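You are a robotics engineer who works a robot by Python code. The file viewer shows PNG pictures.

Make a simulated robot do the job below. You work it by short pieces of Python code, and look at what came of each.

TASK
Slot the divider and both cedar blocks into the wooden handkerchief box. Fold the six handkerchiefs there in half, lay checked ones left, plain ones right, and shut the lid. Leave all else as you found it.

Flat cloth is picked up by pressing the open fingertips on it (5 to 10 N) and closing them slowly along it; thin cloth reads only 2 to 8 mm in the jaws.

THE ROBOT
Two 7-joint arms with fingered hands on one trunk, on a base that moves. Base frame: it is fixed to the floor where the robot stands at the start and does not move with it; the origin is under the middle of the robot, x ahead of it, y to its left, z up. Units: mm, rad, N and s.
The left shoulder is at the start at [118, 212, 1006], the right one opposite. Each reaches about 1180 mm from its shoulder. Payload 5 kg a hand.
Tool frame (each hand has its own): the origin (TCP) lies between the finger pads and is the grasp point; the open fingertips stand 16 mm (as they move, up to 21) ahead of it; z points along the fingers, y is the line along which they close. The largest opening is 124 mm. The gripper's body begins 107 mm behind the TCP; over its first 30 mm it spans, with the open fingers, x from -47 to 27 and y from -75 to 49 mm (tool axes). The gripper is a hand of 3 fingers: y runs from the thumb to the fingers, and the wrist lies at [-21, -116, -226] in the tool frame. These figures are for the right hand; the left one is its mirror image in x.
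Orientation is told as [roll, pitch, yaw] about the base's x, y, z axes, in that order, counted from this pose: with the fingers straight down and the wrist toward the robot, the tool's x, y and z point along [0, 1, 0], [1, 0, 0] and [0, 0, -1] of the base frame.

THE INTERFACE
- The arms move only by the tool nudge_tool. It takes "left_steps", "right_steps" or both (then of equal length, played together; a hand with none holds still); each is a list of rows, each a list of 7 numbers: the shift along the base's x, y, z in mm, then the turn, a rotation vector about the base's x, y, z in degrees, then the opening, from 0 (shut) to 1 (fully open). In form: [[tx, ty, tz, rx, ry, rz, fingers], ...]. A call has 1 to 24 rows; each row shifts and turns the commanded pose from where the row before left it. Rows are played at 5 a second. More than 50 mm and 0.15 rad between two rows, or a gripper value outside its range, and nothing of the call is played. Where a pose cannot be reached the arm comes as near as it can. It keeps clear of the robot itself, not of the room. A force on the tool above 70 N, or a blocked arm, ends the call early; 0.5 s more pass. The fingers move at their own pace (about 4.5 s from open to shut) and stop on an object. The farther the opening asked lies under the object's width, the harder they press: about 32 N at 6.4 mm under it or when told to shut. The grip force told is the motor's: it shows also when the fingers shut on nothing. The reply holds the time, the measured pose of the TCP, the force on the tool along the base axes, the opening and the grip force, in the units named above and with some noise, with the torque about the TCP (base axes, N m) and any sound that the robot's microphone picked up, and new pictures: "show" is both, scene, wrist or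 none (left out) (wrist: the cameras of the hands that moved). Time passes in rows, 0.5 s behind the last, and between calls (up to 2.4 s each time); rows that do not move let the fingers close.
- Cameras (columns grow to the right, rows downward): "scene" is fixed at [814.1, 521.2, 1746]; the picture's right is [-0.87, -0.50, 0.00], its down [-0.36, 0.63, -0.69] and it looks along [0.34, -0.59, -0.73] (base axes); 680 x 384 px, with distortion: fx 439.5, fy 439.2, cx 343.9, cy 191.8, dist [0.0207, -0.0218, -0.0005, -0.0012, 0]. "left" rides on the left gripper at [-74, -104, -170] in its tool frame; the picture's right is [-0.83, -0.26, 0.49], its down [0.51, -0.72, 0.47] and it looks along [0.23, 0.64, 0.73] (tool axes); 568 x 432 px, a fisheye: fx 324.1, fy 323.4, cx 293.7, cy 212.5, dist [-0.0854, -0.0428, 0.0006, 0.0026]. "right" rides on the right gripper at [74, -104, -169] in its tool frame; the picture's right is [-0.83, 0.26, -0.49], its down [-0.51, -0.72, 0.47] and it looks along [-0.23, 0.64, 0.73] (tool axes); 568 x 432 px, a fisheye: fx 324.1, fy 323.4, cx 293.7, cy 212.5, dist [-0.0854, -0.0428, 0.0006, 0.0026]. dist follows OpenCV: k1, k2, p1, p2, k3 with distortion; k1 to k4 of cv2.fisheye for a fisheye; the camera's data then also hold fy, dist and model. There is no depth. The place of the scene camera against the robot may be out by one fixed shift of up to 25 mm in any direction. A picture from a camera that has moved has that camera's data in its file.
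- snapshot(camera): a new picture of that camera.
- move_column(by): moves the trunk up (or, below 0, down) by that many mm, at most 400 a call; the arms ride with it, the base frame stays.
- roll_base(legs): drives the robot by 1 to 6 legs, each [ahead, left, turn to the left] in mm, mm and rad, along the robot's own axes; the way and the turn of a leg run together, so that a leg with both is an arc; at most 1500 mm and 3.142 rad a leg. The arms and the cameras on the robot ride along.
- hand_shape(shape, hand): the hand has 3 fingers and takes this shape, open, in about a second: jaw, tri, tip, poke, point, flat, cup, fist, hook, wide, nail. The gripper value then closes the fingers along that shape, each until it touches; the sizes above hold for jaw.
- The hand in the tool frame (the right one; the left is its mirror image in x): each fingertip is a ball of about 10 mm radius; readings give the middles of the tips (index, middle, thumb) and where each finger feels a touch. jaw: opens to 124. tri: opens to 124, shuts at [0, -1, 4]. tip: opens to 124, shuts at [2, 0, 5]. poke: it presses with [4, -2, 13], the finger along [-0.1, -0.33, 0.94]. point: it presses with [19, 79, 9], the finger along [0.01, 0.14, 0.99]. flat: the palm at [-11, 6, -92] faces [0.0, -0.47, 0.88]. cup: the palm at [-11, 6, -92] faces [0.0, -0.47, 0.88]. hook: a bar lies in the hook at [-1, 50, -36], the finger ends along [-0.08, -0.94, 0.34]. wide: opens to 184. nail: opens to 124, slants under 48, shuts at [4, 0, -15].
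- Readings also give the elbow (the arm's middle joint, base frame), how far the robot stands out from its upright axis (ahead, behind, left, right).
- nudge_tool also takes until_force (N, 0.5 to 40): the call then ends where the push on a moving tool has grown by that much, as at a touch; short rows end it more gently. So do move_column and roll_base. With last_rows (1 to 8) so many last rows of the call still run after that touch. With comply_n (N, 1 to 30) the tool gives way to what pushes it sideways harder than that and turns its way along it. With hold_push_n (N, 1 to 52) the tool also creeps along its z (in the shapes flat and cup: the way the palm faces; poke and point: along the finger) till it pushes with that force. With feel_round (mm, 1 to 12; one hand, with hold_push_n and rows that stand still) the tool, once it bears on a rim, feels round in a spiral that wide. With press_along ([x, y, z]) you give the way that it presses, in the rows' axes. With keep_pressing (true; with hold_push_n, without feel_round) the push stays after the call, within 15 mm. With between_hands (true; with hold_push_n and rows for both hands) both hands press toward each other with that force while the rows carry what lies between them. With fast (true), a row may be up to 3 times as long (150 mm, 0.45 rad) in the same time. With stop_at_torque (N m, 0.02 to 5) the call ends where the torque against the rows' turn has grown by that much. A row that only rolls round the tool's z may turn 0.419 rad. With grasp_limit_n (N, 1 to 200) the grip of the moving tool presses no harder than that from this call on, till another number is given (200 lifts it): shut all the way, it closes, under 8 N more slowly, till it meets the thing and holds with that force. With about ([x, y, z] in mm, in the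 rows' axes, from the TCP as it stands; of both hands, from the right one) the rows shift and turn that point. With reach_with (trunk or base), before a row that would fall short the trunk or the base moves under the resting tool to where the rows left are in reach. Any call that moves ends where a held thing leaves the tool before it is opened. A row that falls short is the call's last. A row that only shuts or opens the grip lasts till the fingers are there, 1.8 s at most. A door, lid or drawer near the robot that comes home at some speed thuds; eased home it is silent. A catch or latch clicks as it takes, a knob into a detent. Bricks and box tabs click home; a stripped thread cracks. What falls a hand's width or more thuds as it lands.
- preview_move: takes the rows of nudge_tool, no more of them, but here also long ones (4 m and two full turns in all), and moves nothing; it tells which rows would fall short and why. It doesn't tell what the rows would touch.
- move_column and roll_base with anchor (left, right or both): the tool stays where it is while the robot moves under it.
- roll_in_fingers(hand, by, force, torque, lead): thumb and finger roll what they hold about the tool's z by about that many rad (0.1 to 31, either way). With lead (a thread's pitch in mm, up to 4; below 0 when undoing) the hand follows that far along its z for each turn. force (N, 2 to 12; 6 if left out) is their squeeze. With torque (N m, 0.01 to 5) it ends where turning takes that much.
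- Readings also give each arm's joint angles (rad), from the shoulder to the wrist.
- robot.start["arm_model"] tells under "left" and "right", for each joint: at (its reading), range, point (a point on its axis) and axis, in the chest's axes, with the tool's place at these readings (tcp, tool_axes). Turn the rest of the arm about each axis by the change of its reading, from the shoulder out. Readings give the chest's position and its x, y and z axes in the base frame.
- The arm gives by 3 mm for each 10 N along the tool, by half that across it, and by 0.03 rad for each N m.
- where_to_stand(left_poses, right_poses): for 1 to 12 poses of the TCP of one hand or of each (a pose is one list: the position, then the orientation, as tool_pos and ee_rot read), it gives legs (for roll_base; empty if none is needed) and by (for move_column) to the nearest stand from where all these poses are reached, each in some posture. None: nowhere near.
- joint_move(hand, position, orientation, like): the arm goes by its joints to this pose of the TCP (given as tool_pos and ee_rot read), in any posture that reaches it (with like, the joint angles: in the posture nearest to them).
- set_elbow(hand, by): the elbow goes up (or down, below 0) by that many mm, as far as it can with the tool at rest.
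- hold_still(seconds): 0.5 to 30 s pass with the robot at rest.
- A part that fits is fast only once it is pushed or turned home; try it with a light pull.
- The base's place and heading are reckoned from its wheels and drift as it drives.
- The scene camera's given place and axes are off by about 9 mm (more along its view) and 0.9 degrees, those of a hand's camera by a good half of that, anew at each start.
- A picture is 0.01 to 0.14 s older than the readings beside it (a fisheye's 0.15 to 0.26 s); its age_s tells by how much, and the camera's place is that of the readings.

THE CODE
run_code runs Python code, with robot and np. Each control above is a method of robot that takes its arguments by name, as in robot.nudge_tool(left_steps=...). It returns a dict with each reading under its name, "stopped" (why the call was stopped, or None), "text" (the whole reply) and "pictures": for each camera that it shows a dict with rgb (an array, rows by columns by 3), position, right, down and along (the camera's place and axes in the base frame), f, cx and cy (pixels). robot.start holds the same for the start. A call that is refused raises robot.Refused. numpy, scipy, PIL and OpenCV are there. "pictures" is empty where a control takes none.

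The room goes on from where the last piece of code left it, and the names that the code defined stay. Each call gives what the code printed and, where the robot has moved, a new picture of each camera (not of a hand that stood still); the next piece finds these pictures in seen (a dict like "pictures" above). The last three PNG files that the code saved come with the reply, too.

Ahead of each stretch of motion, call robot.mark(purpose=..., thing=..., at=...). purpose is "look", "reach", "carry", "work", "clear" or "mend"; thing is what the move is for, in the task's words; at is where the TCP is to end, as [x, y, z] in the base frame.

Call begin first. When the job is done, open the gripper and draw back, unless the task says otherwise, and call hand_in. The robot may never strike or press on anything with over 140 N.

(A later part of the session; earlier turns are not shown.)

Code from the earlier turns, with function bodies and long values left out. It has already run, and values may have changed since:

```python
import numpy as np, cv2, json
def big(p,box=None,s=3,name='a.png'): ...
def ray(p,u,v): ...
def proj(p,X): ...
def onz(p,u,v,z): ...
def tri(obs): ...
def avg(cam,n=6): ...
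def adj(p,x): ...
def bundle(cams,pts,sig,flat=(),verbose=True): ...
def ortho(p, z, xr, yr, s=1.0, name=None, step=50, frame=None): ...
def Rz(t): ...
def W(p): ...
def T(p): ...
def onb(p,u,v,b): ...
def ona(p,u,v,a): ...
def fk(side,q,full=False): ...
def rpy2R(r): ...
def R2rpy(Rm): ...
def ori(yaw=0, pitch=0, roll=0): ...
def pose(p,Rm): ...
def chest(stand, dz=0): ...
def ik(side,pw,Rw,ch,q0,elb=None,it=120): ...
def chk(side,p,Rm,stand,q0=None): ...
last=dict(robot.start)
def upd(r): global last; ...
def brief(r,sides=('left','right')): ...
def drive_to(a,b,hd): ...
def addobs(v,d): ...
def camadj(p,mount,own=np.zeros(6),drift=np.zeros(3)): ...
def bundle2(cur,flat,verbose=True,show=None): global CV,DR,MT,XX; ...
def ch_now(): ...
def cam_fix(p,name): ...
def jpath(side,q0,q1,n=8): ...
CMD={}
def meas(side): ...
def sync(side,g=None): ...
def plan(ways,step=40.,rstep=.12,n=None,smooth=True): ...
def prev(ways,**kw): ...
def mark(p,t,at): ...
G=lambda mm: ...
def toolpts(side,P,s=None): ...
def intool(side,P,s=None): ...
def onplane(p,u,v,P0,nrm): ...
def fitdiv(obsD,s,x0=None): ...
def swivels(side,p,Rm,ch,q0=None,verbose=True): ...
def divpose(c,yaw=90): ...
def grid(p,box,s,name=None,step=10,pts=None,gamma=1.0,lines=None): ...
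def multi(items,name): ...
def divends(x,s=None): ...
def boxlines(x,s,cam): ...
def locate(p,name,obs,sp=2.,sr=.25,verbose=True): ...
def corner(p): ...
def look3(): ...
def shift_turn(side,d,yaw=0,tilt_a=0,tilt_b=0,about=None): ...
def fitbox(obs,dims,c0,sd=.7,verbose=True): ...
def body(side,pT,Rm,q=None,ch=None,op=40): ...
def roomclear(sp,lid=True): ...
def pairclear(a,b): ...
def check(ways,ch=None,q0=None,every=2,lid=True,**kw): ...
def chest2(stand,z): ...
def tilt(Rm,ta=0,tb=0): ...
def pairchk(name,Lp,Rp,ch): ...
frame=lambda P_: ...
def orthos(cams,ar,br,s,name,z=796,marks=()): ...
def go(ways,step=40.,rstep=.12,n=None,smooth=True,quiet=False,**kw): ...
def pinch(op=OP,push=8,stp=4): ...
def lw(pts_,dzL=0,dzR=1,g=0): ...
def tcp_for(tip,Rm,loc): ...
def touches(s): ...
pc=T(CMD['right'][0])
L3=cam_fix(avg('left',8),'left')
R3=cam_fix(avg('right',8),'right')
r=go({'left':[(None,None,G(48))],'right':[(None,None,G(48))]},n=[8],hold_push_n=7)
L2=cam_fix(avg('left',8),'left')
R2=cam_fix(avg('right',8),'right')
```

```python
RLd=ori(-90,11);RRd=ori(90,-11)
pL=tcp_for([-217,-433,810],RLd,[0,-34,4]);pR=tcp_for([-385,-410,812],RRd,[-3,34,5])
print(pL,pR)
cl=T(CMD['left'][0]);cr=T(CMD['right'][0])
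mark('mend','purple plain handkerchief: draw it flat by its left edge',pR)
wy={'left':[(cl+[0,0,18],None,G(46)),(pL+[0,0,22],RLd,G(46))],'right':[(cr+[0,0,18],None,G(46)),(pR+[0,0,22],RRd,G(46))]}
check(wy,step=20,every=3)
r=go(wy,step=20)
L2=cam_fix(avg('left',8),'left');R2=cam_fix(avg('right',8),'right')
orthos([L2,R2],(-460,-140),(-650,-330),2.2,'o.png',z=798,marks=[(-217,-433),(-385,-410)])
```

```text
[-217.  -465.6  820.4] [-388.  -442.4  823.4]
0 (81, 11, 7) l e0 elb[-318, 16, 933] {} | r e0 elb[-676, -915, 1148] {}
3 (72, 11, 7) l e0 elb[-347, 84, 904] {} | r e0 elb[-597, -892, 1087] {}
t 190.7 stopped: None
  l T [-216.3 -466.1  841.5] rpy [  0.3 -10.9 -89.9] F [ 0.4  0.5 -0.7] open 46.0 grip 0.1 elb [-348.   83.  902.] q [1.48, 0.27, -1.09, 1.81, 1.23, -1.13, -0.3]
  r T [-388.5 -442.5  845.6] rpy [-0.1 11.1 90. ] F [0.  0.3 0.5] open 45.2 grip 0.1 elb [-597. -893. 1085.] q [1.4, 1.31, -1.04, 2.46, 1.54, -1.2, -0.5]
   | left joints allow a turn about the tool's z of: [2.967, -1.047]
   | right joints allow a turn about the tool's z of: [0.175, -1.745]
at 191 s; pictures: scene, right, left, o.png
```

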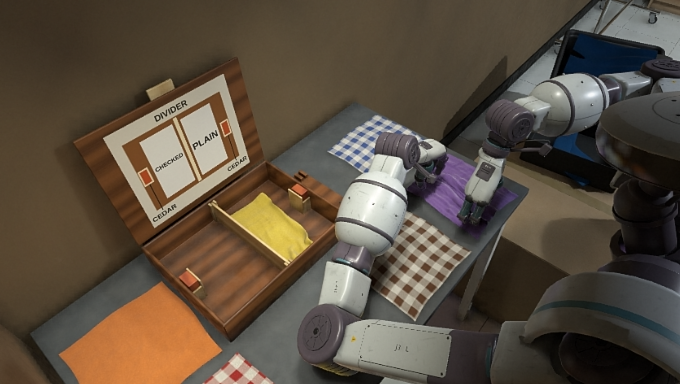

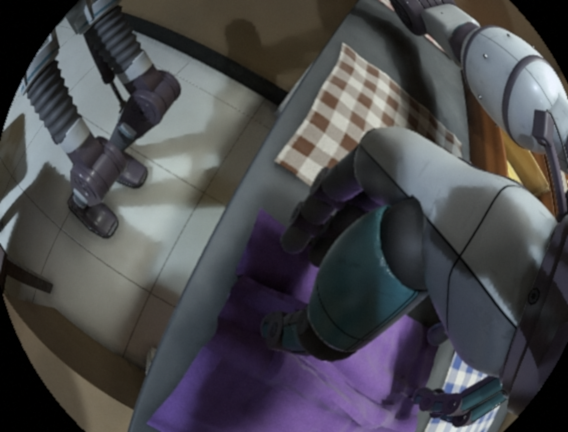

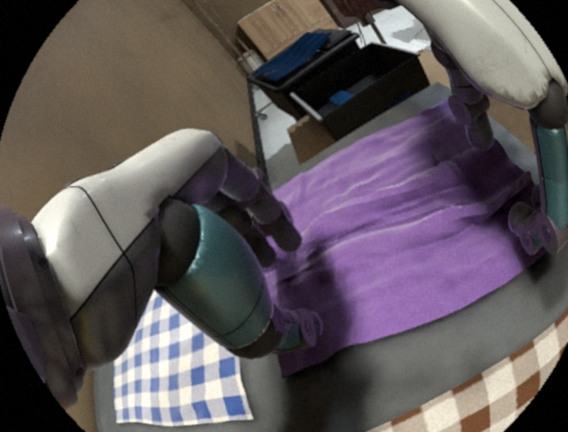

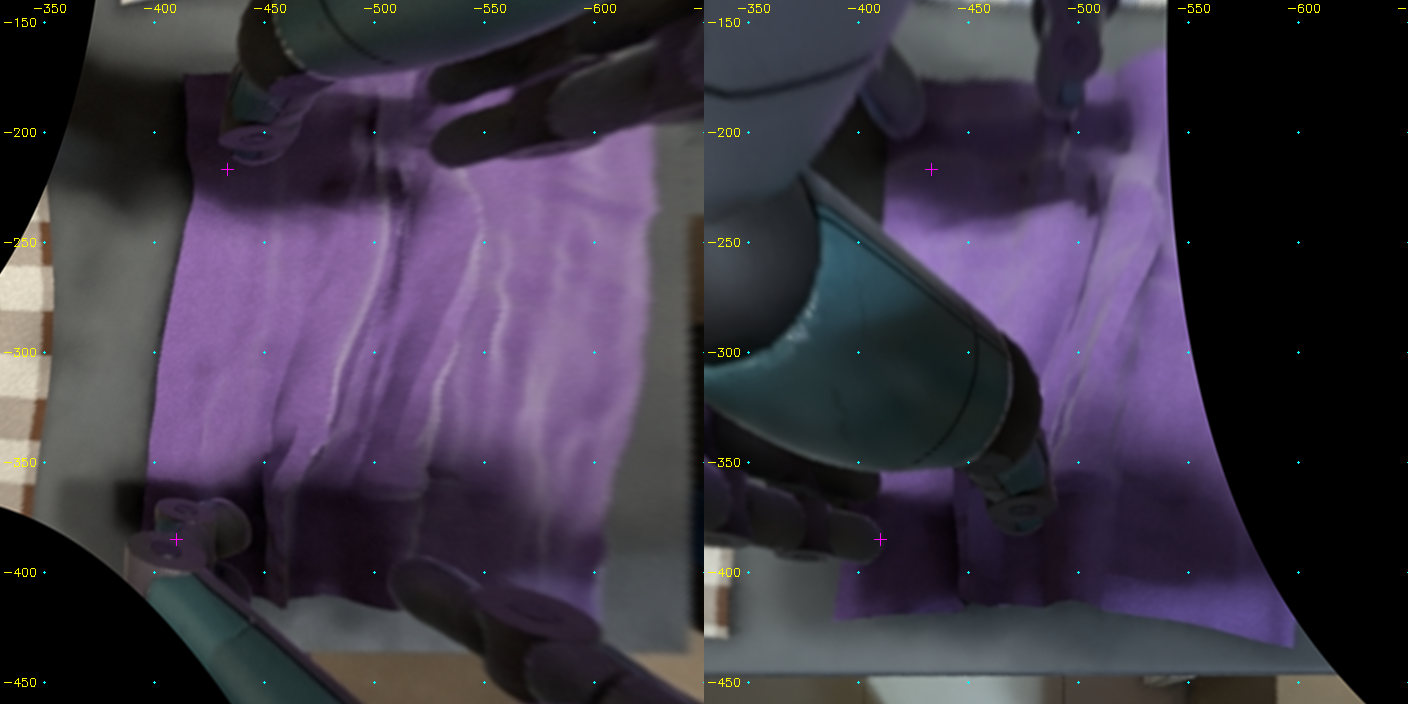

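```python
wy={'left':[(pL+[0,0,2],RLd,G(46)),(pL+[0,50,0],RLd,G(46))],'right':[(pR+[0,0,2],RRd,G(46)),(pR+[0,42,0],RRd,G(46))]}
check(wy,step=15,every=1)
_=swivels('left',pL,RLd,ch_now(),np.array(last['left_joint angles']))
```

```text
0 (72, 11, 7) l e0 elb[-352, 84, 896] {'table': (36, 17)} | r e0 elb[-597, -891, 1081] {}
1 (72, 11, 7) l e0 elb[-354, 84, 893] {'table': (33, 17)} | r e0 elb[-598, -891, 1079] {}
2 (73, 11, 7) l e0 elb[-355, 88, 893] {'table': (33, 17)} | r e0 elb[-595, -890, 1076] {}
3 (74, 11, 7) l e0 elb[-358, 97, 893] {'table': (33, 17)} | r e0 elb[-587, -886, 1069] {}
4 (76, 11, 7) l e0 elb[-363, 112, 893] {'table': (33, 17)} | r e0 elb[-574, -879, 1059] {}
5 (78, 11, 7) l e0 elb[-369, 129, 893] {'table': (33, 17)} | r e0 elb[-559, -870, 1047] {}
left [-217.  -465.6  820.4]
    [2.43, 0.15, -2.27, 1.8, 2.78, -0.1, -1.07] elb [-269.   32. 1293.]
    [2.4, 0.17, -2.24, 1.8, 2.49, -0.11, -0.8] elb [-267.   40. 1283.]
    [2.37, 0.2, -2.19, 1.8, 2.19, -0.15, -0.54] elb [-265.   52. 1266.]
    [2.29, 0.24, -2.1, 1.8, 1.91, -0.23, -0.32] elb [-264.   73. 1234.]
    [2.15, 0.31, -1.93, 1.8, 1.67, -0.39, -0.2] elb [-266.  101. 1172.]
    [1.96, 0.35, -1.7, 1.8, 1.52, -0.6, -0.19] elb [-278.  120. 1091.]
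    [1.75, 0.36, -1.46, 1.8, 1.4, -0.8, -0.23] elb [-302.  121. 1008.]
    [1.55, 0.31, -1.22, 1.8, 1.28, -1.01, -0.29] elb [-335.  102.  929.]
    [1.36, 0.22, -0.99, 1.8, 1.16, -1.21, -0.38] elb [-376.   62.  859.]
    [1.2, 0.09, -0.78, 1.8, 1.02, -1.41, -0.48] elb [-424.    3.  804.]
    [1.06, -0.08, -0.6, 1.8, 0.86, -1.6, -0.62] elb [-474.  -71.  771.]
    [0.95, -0.26, -0.43, 1.8, 0.68, -1.76, -0.78] elb [-521. -152.  763.]
at 191 s; pictures: none, as the robot has not moved
```

```python
r=go({'left':[(pL+[0,0,2],RLd,G(46))],'right':[(pR+[0,0,2],RRd,G(46))]},step=10,quiet=True)
r=go({'left':[(None,None,None)],'right':[(None,None,None)]},n=[3],hold_push_n=6,press_along=[0,0,-1])
cl=T(CMD['left'][0]);cr=T(CMD['right'][0])
r=go({'left':[(cl+[0,52,0],None,None)],'right':[(cr+[0,42,0],None,None)]},step=6,hold_push_n=6,press_along=[0,0,-1])
L2=cam_fix(avg('left',8),'left');R2=cam_fix(avg('right',8),'right')
orthos([L2,R2],(-460,-140),(-650,-330),2.2,'o.png',z=798)
```

```text
t 192.7 stopped: None
  l T [-217.  -465.8  820.5] rpy [  0.3 -10.5 -89.9] F [0.8 1.2 7.3] open 45.5 grip 0.0 elb [-354.   82.  893.] q [1.45, 0.27, -1.11, 1.8, 1.21, -1.12, -0.32]
  r T [-389.  -442.   822.6] rpy [-0.1 10.9 90. ] F [-0.1  0.8  2.9] open 45.4 grip 0.1 elb [-599. -891. 1077.] q [1.36, 1.3, -1.06, 2.44, 1.5, -1.16, -0.52]
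   | left_mean force: [0.69, 0.97, 5.18]
   | left_touch: [-, -, [-5.4, -37.8, 16.1]]
   | right_mean force: [0.0, 0.53, 1.73]
   | left joints allow a turn about the tool's z of: [2.967, -1.047]
   | right joints allow a turn about the tool's z of: [0.175, -1.745]
t 195.0 stopped: None
  l T [-217.6 -415.5  820.7] rpy [  0.3 -10.8 -89.9] F [ 0.2 -4.   6.6] open 47.8 grip 0.0 elb [-369.  128.  892.] q [1.43, 0.36, -1.07, 1.87, 1.26, -1.12, -0.36]
  r T [-388.2 -401.6  823. ] rpy [-0.1 10.9 89.9] F [ 0.9 -3.8  6.9] open 45.4 grip 0.1 elb [-560. -870. 1045.] q [1.38, 1.19, -1.06, 2.46, 1.43, -1.22, -0.4]
   | left_touch: [-, -, [-5.2, -39.8, 16.1]]
   | right_touch: [[14.4, 34.4, 15.6], -, -]
   | left joints allow a turn about the tool's z of: [2.967, -1.222]
   | right joints allow a turn about the tool's z of: [0.175, -1.745]
at 195 s; pictures: scene, right, left, o.png
```

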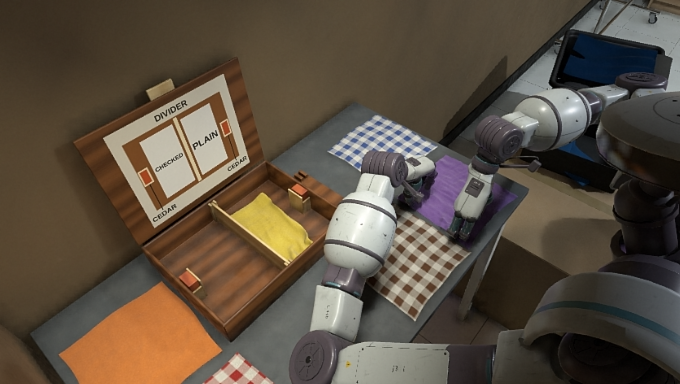

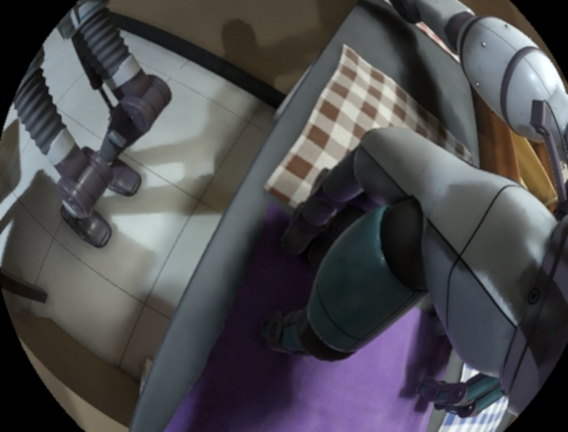

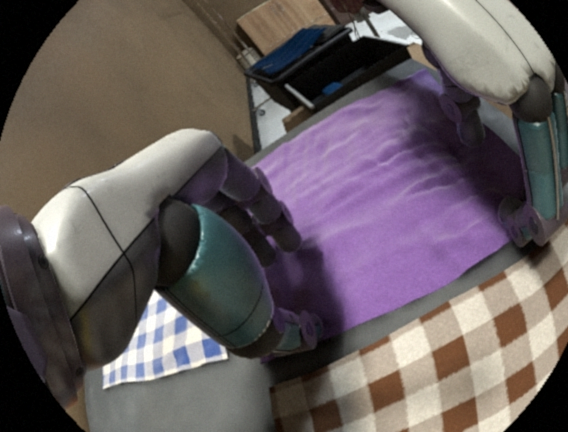

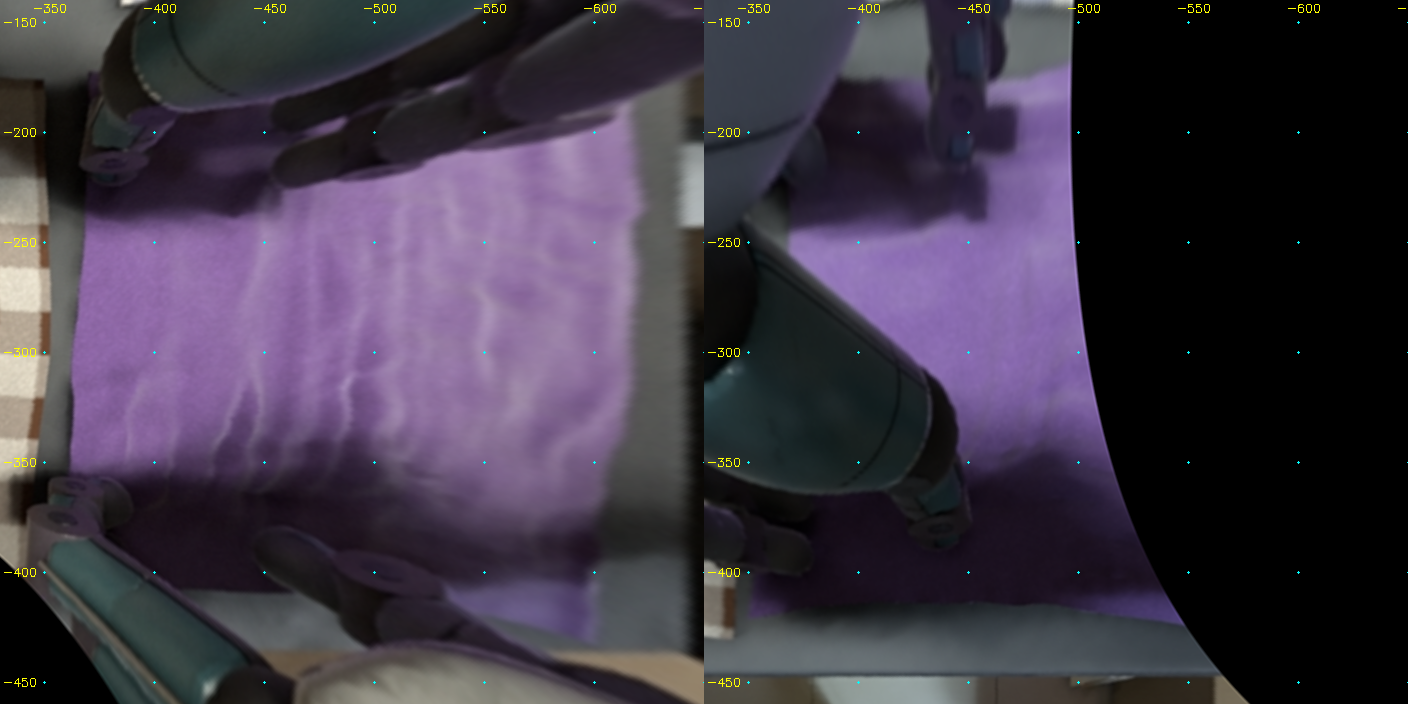

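```python
yw=-5.5
RL1=ori(-90+yw,.3);RR1=ori(90+yw,-.2)
cl=T(CMD['left'][0]);cr=T(CMD['right'][0])
mark('reach','purple plain handkerchief',[-385,-474,817])
wy={'left':[(cl+[0,-2,16],None,G(60)),([-217,-496,842],RL1,G(70))],'right':[(cr+[0,-2,16],None,G(60)),([-385,-474,845],RR1,G(70))]}
r=go(wy,step=20,n=[2,5])
print([l for l in last['text'].split('\n') if 'fingertips' in l or 'torque' in l])
L2=cam_fix(avg('left',8),'left');R2=cam_fix(avg('right',8),'right')
orthos([L2,R2],(-460,-140),(-650,-330),2.2,'o.png',z=798,marks=[(-217,-494),(-385,-477)])
```

```text
t 197.6 stopped: None
  l T [-217.2 -496.6  839.6] rpy [  0.1   0.1 -95.5] F [0.3 0.4 0. ] open 69.5 grip 0.0 elb [-315.   21.  938.] q [1.58, 0.14, -1.17, 1.68, 1.25, -1.29, -0.33]
  r T [-386.1 -474.7  844.5] rpy [ 0.1  0.3 84.5] F [-0.1 -0.   0.6] open 69.5 grip 0.2 elb [-670. -914. 1141.] q [1.27, 1.51, -0.98, 2.41, 1.76, -0.91, -0.74]
   | left joints allow a turn about the tool's z of: [2.793, -1.222]
   | right joints allow a turn about the tool's z of: [0.349, -1.92]
['left_wrist_torque: [-0.04, 0.07, -0.01]', 'left_fingertips: [[-8.3, 45.1, 5.6], [16.3, 45.1, 4.5], [-0.4, -45.8, 2.8]]', 'right_wrist_torque: [-0.03, -0.03, 0.0]', 'right_fingertips: [[8.5, 43.9, 4.9], [-16.2, 43.3, 5.4], [0.3, -45.7, 3.8]]']
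at 198 s; pictures: scene, right, left, o.png
```

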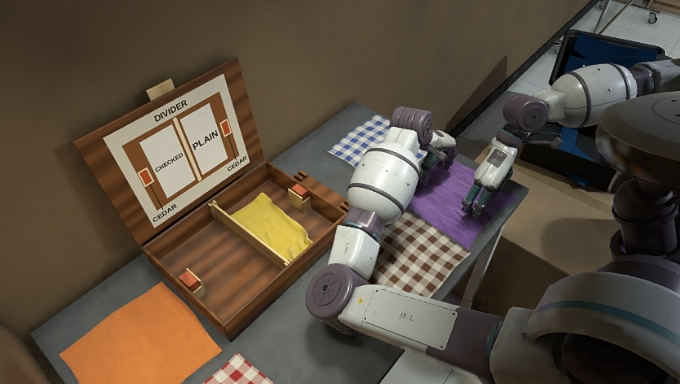

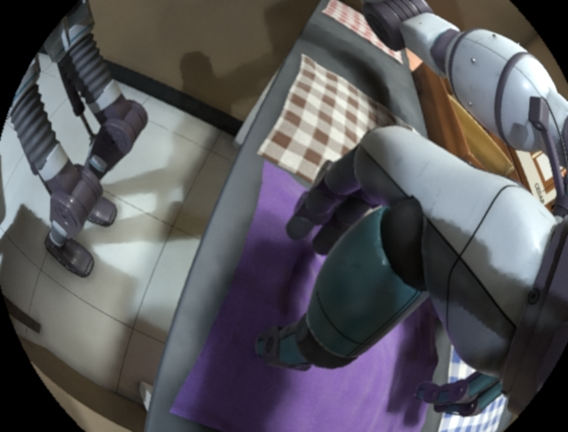

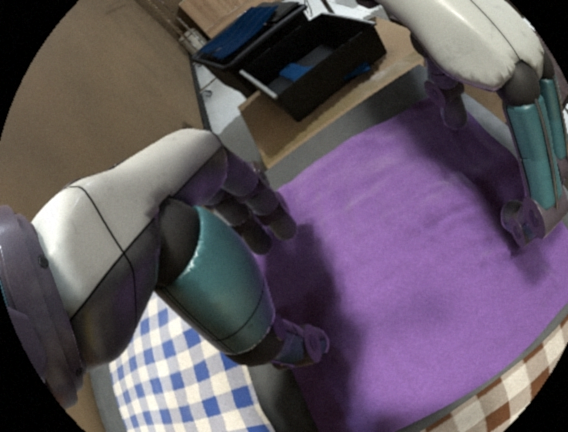

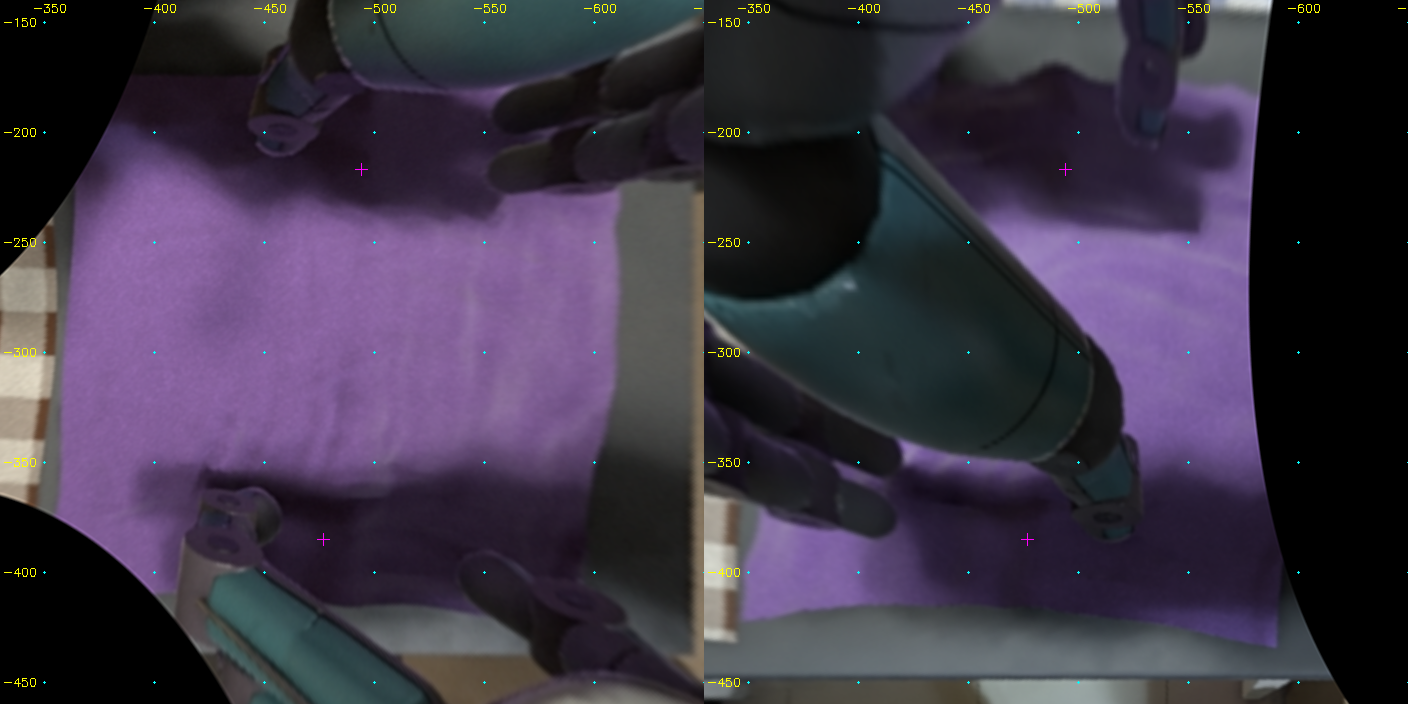

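```python
def bal():
    for s in('left','right'):
        Rm=rpy2R(last[s+'_ee_rot']);F=Rm.T@np.array(last[s+'_ft_force']);M=Rm.T@np.array(last[s+'_wrist_torque'])
        ft=[l for l in last['text'].split('\n') if l.startswith(s+'_fingertips')][0].split(':')[1]
        # load centre along the tool's y (positive: toward the fingers)
        yc=(M[0]*1000+16*F[1])/F[2] if abs(F[2])>1 else np.nan
        print(s,'F',F.round(1),'load centre y %.0f'%yc,touches(s),'open',last[s+'_opening'],ft)
wy={'left':[([-214,-490,816],RL1,G(70))],'right':[([-385,-470.5,818.5],RR1,G(70))]}
r=go(wy,step=12,quiet=True)
r=go({'left':[(None,None,None)],'right':[(None,None,None)]},n=[5],hold_push_n=9);bal()
```

```text
t 200.1 stopped: None
  l T [-214.3 -491.4  813.2] rpy [  0.3  -0.1 -95.5] F [1.1 1.  9.2] open 69.8 grip 0.1 elb [-323.   26.  925.] q [1.55, 0.15, -1.18, 1.67, 1.23, -1.26, -0.36]
  r T [-386.2 -470.2  816.2] rpy [ 0.  -0.4 84.5] F [-0.6 -2.8 10.1] open 69.2 grip 0.1 elb [-665. -913. 1129.] q [1.23, 1.48, -1.01, 2.39, 1.71, -0.87, -0.75]
   | left_mean force: [1.15, 0.25, 7.43]
   | left_touch: [[-12.7, 48.4, 15.7], -, -]
   | right_mean force: [-0.5, -0.76, 6.27]
   | right_touch: [[14.1, 46.7, 16.3], -, -]
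   | left joints allow a turn about the tool's z of: [2.793, -1.222]
   | right joints allow a turn about the tool's z of: [0.349, -1.92]
left F [ 1.1 -1.1 -9.2] load centre y 9 [True, False, False] open 69.8  [[-8.3, 45.1, 5.6], [15.5, 45.3, 4.2], [-0.4, -45.8, 2.8]]
right F [  0.3  -2.7 -10.1] load centre y 41 [True, False, False] open 69.2  [[8.5, 43.9, 4.9], [-16.2, 43.3, 5.4], [0.3, -45.7, 3.8]]
at 200 s; pictures: scene, right, left
```

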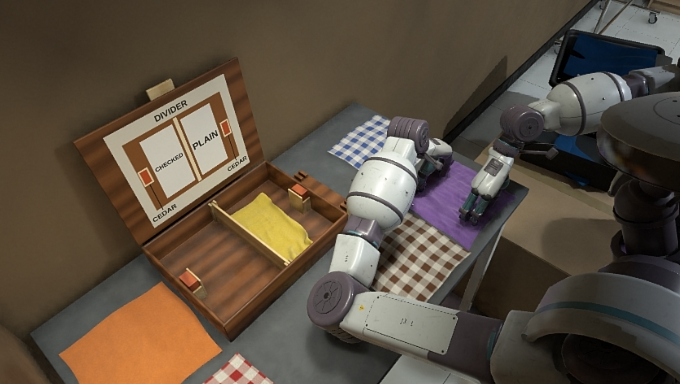

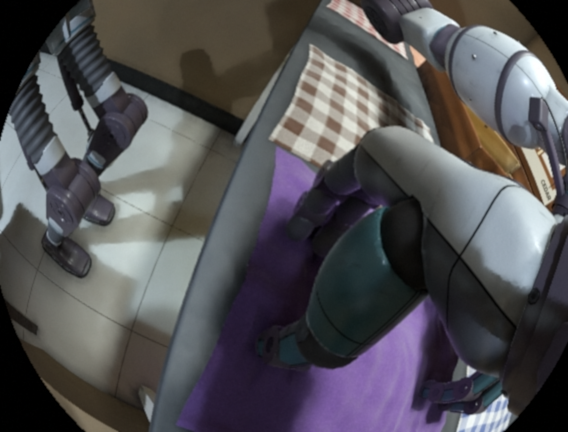

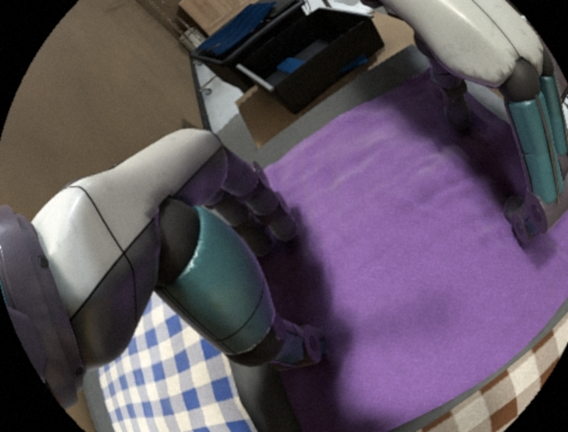

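```python
RR1=ori(90+yw,.45)
r=go({'left':[(None,None,None)],'right':[(None,RR1,None)]},n=[2],hold_push_n=9,quiet=True);bal()
```

```text
left F [ 1.  -1.2 -8.5] load centre y 14 [False, False, False] open 71.4  [[-8.3, 45.1, 5.6], [16.6, 44.0, 4.8], [-0.3, -46.2, 3.8]]
right F [ 0.3 -1.6 -9.4] load centre y 11 [False, False, True] open 70.6  [[8.5, 43.9, 4.9], [-15.2, 46.2, 5.1], [0.3, -45.7, 3.8]]
at 201 s; pictures: scene
```

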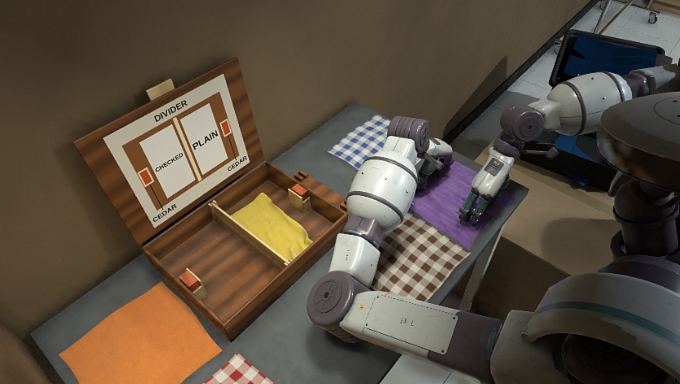

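```python
mark('work','purple plain handkerchief: pinch its midline',[-385,-470,817])
def closeto(g0,g1,n,push=9,**kw):
    rows=[[0,0,0,0,0,0,G(g0+(g1-g0)*(i+1)/n)] for i in range(n)]
    r=upd(robot.nudge_tool(left_steps=rows,right_steps=rows,hold_push_n=push,**kw))
    for s in('left','right'):
        CMD[s][0]=np.r_[CMD[s][0][:2],meas(s)[0][2]-.3*max(0,last[s+'_ft_force'][2])];CMD[s][2]=G(g1)
    return r
r=closeto(70,26,8);brief(r);bal()
L2=cam_fix(avg('left',8),'left');R2=cam_fix(avg('right',8),'right')
multi([(L2,(230,90,568,370),2.4,dict(step=40,gamma=.6)),(R2,(200,170,520,432),2.4,dict(step=40,gamma=.6))],'m.png')
orthos([L2,R2],(-460,-140),(-650,-330),2.2,'o.png',z=798,marks=[(-214,-487.5),(-385,-473)])
```

```text
t 204.0 stopped: stopped in row 8 (right hand): the held thing left the tool; the commanded pose is now the measured one
  l T [-214.3 -492.1  812.5] rpy [  0.   -0.5 -95.5] F [0.5 0.5 0.2] open 30.5 grip 7.6 elb [-323.   27.  923.] q [1.55, 0.15, -1.18, 1.67, 1.23, -1.26, -0.36]
  r T [-385.7 -470.   815.4] rpy [ 0.2 -0.8 84.4] F [-0.2 -1.6  2.7] open 30.4 grip 7.9 elb [-666. -913. 1129.] q [1.22, 1.49, -1.01, 2.39, 1.72, -0.86, -0.76]
   | left_mean force: [0.2, -1.35, 8.73]
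   | left_touch: [-, -, [-6.2, -22.2, 14.7]]
   | right_mean force: [-0.14, 0.37, 8.69]
   | right_touch: [-, -, [4.9, -23.4, 15.4]]
   | left joints allow a turn about the tool's z of: [2.793, -1.222]
   | right joints allow a turn about the tool's z of: [0.349, -2.094]
   | stopped in row 8 (right hand): the held thing left the tool; the commanded pose is now the measured one
left F [ 0.5 -0.5 -0.2] load centre y nan [False, False, True] open 30.5  [[-8.1, 21.3, 4.1], [16.2, 23.6, 4.1], [-0.9, -19.0, 2.2]]
right F [ 0.1 -1.5 -2.7] load centre y -30 [False, False, True] open 30.4  [[8.0, 20.5, 4.1], [-15.4, 23.4, 4.0], [0.2, -19.7, 1.7]]
at 204 s; pictures: scene, right, left, m.png, o.png
```

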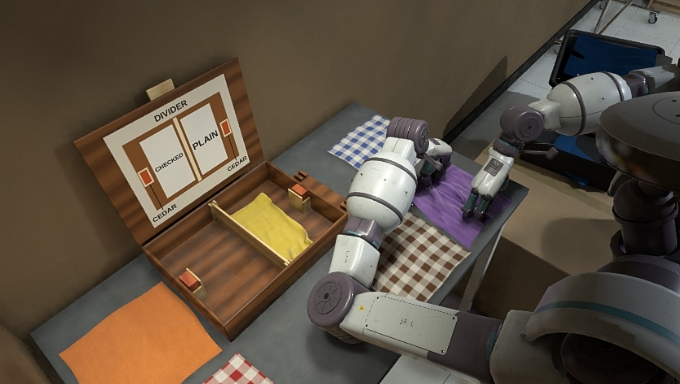

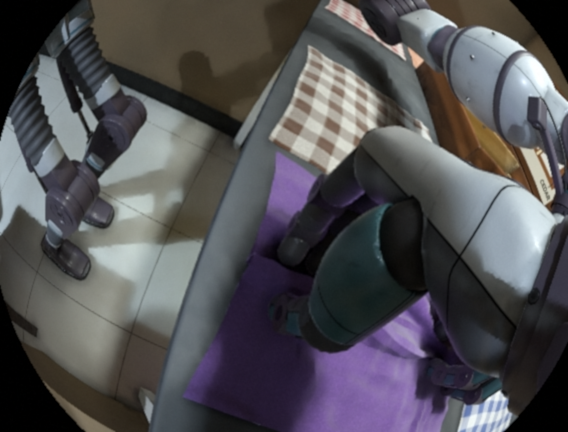

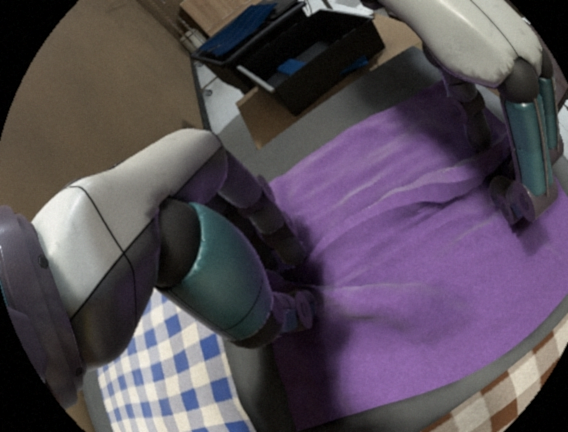

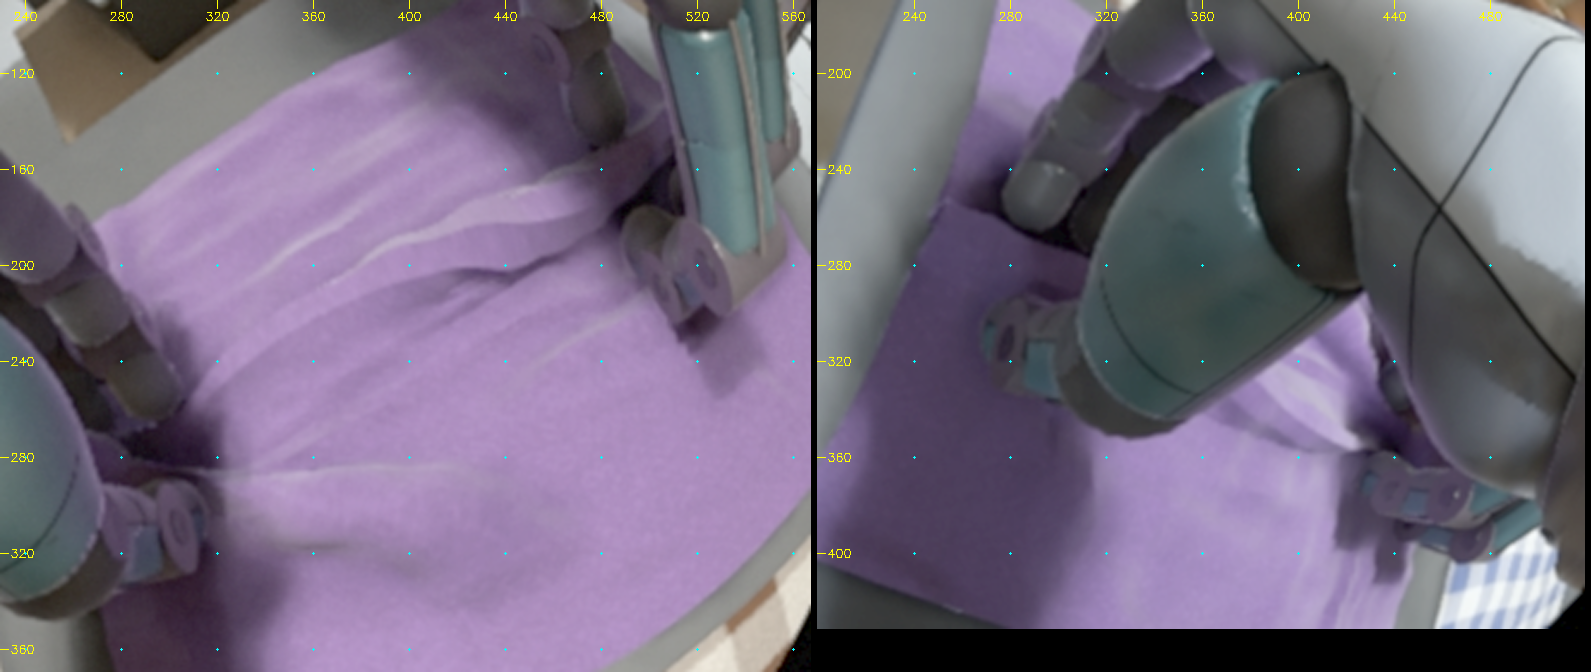

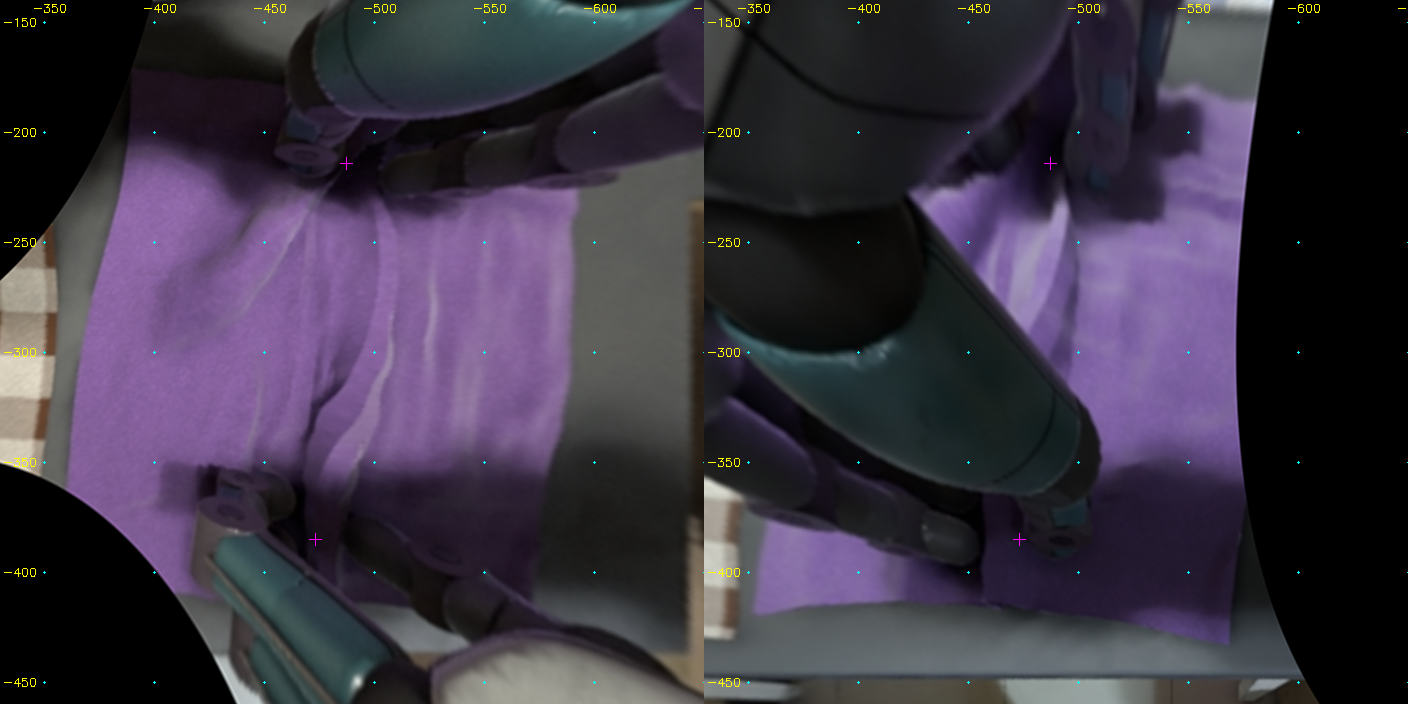

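```python
r=upd(robot.hold_still(seconds=.5));bal()
for s in('left','right'): sync(s,G(20))
print([ (s,last[s+'_opening'],last[s+'_finger_force']) for s in('left','right')])
```

```text
left F [ 0.4 -0.3  0.1] load centre y nan [False, False, False] open 25.0  [[-8.2, 18.0, 2.9], [15.7, 21.6, 4.5], [-1.0, -16.2, 1.4]]
right F [ 0.2 -1.  -2.2] load centre y 11 [False, False, False] open 25.2  [[7.8, 18.6, 4.6], [-15.5, 22.7, 3.8], [0.0, -18.0, 1.7]]
[('left', 25.0, 4.5), ('right', 25.2, 0.0)]
at 205 s; pictures: scene, right, left
```

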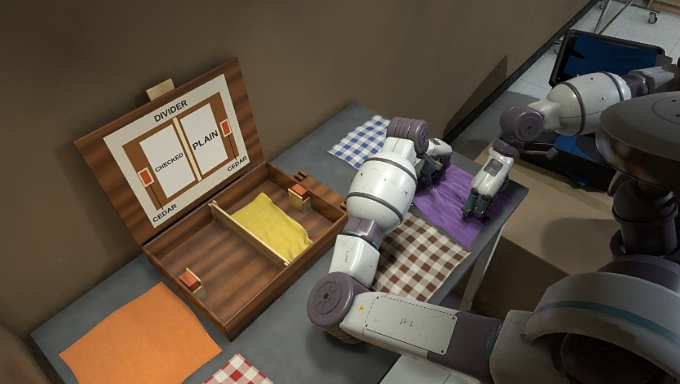

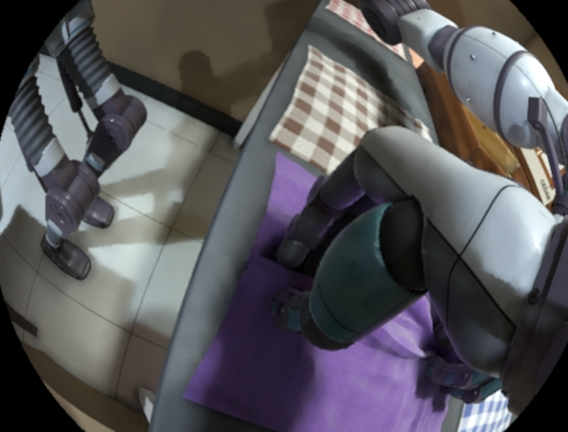

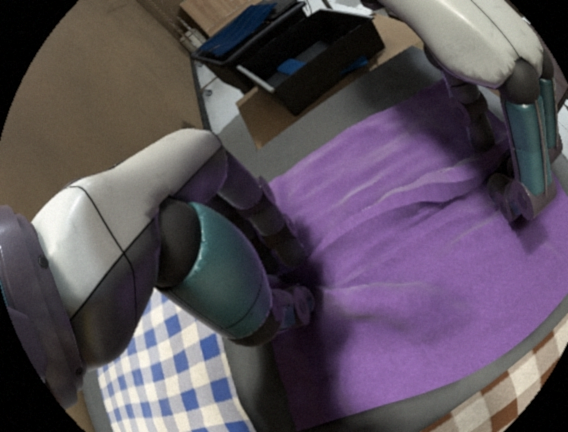

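```python
for s in('left','right'): CMD[s][2]=G(26)
CMD['left'][1]=RL1;CMD['right'][1]=RR1
r=go({'left':[(None,None,None)],'right':[(None,None,None)]},n=[3],hold_push_n=6,quiet=True);bal()
r=go({'left':[(None,None,0)],'right':[(None,None,0)]},n=[5],hold_push_n=6,grasp_limit_n=7.5);bal()
L2=cam_fix(avg('left',8),'left');R2=cam_fix(avg('right',8),'right')
multi([(L2,(230,90,568,370),2.4,dict(step=40,gamma=.6)),(R2,(200,170,520,432),2.4,dict(step=40,gamma=.6))],'m.png')
```

```text
left F [ 0.8  1.2 -7.2] load centre y 8 [True, False, True] open 23.3  [[-8.0, 19.4, 4.1], [15.5, 21.5, 5.5], [-0.3, -18.1, 0.6]]
right F [ 1.3 -0.3 -5.8] load centre y 17 [True, False, False] open 28.0  [[7.8, 24.9, 5.5], [-15.4, 22.6, 4.6], [0.4, -25.5, 2.9]]
t 208.9 stopped: None
  l T [-214.6 -491.   812.5] rpy [  0.1  -0.3 -95.5] F [-0.1  4.3  7.8] open 13.4 grip 7.3 elb [-323.   27.  924.] q [1.55, 0.15, -1.18, 1.67, 1.23, -1.26, -0.36]
  r T [-385.9 -469.2  817. ] rpy [ 0.1 -0.7 84.4] F [ 0.3 -0.6  5.9] open 0.0 grip 7.4 elb [-666. -913. 1129.] q [1.22, 1.49, -1.01, 2.39, 1.72, -0.86, -0.76]
   | left_mean force: [1.1, 2.74, 6.5]
   | left_touch: [-, -, [-5.0, -16.0, 15.3]]
   | right_mean force: [0.03, -0.35, 5.79]
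   | right_touch: [-, -, [4.8, -14.8, 17.2]]
   | left joints allow a turn about the tool's z of: [2.793, -1.222]
   | right joints allow a turn about the tool's z of: [0.349, -2.094]
left F [-0.5 -4.2 -7.8] load centre y -6 [False, False, True] open 13.4  [[-8.0, 11.2, 2.9], [15.2, 15.3, 4.9], [-1.0, -12.2, 2.0]]
right F [-0.3 -0.4 -5.9] load centre y -20 [False, False, True] open 0.0  [[9.9, 5.1, 6.5], [-16.6, 2.2, 5.1], [0.0, -10.3, 3.5]]
at 209 s; pictures: scene, right, left, m.png
```

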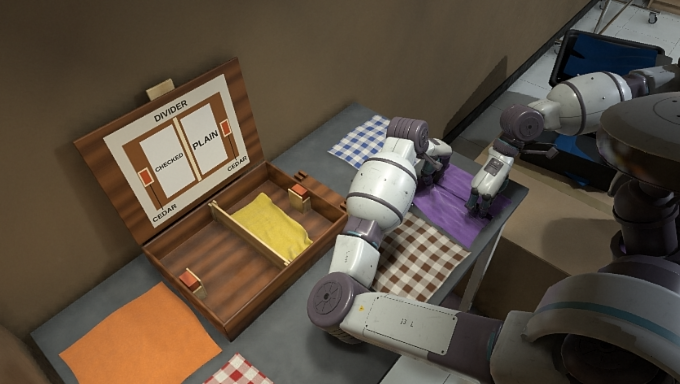

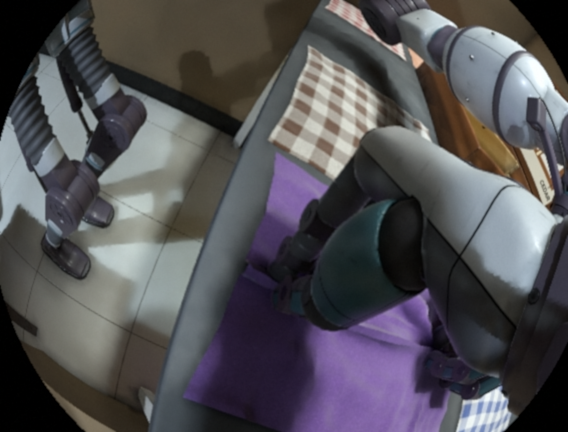

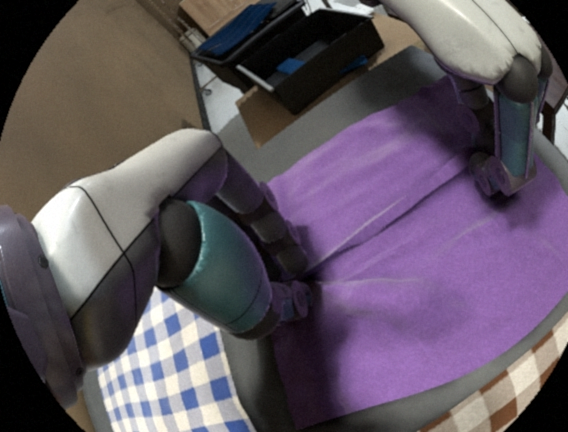

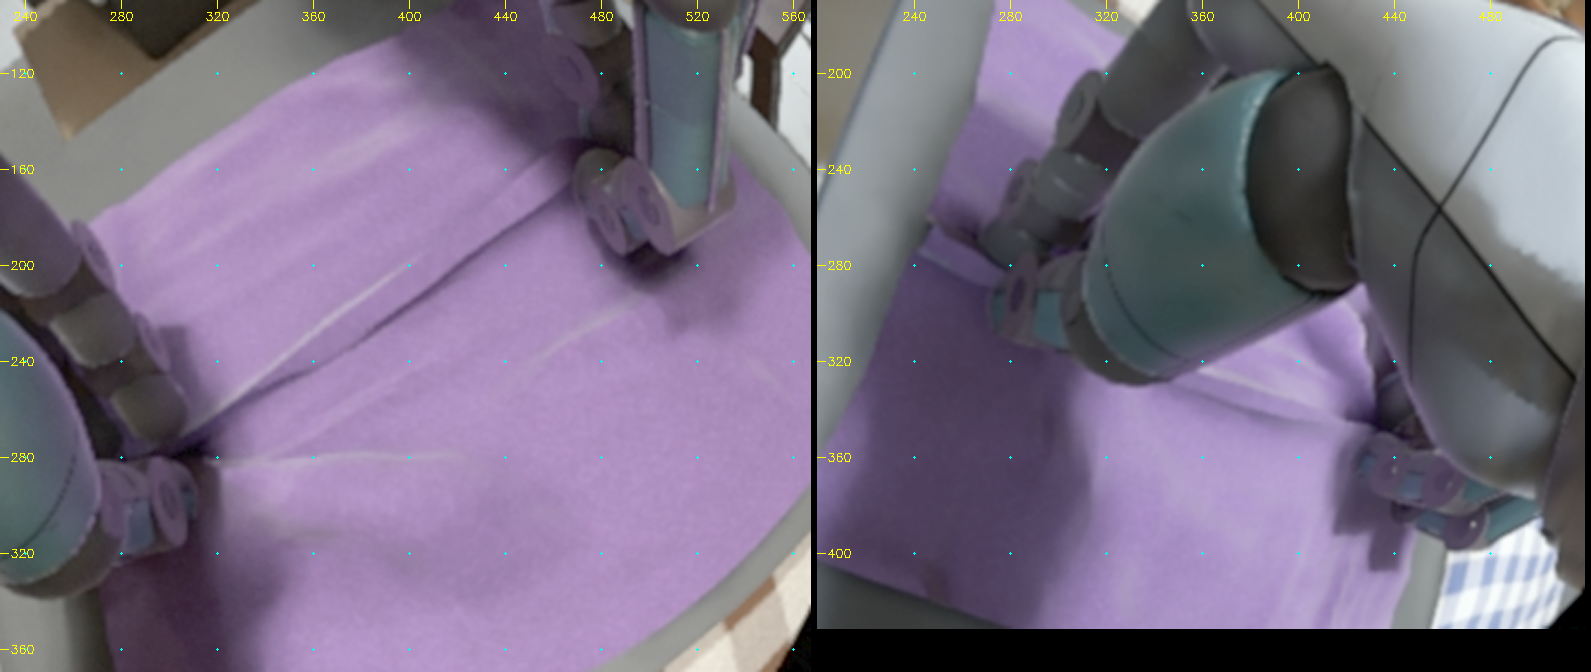

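```python
cl=T(CMD['left'][0]);cr=T(CMD['right'][0])
r=go({'left':[(cl+[0,0,4],None,0),(cl+[0,0,20],None,0)],'right':[(cr+[0,0,4],None,0),(cr+[0,0,20],None,0)]},n=[4,3]);bal()
L2=cam_fix(avg('left',8),'left');R2=cam_fix(avg('right',8),'right')
multi([(L2,(230,90,568,370),2.4,dict(step=40,gamma=.6)),(R2,(200,170,520,432),2.4,dict(step=40,gamma=.6))],'m.png')
orthos([L2,R2],(-460,-140),(-650,-330),2.2,'o.png',z=798,marks=[(-214,-487.5),(-385,-473)])
```

```text
t 211.4 stopped: None
  l T [-213.9 -491.7  829.1] rpy [  0.1  -0.5 -95.5] F [-0.1 -0.  -0.2] open 7.8 grip 7.7 elb [-320.   26.  930.] q [1.56, 0.15, -1.16, 1.68, 1.24, -1.28, -0.35]
  r T [-385.6 -469.8  834.4] rpy [ 0.1 -0.8 84.4] F [0.1 0.  0.6] open 0.0 grip 7.9 elb [-668. -913. 1136.] q [1.24, 1.5, -0.98, 2.4, 1.75, -0.88, -0.74]
   | left joints allow a turn about the tool's z of: [2.793, -1.222]
   | right joints allow a turn about the tool's z of: [0.349, -2.094]
left F [-0.1  0.   0.2] load centre y nan [False, False, False] open 7.8  [[-8.3, 10.6, 3.8], [15.2, 11.0, 4.2], [0.3, -7.5, 1.9]]
right F [-0.1  0.  -0.6] load centre y nan [False, False, False] open 0.0  [[9.9, 5.1, 6.5], [-16.6, 2.2, 5.1], [0.0, -10.3, 3.5]]
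at 211 s; pictures: scene, right, left, m.png, o.png
```

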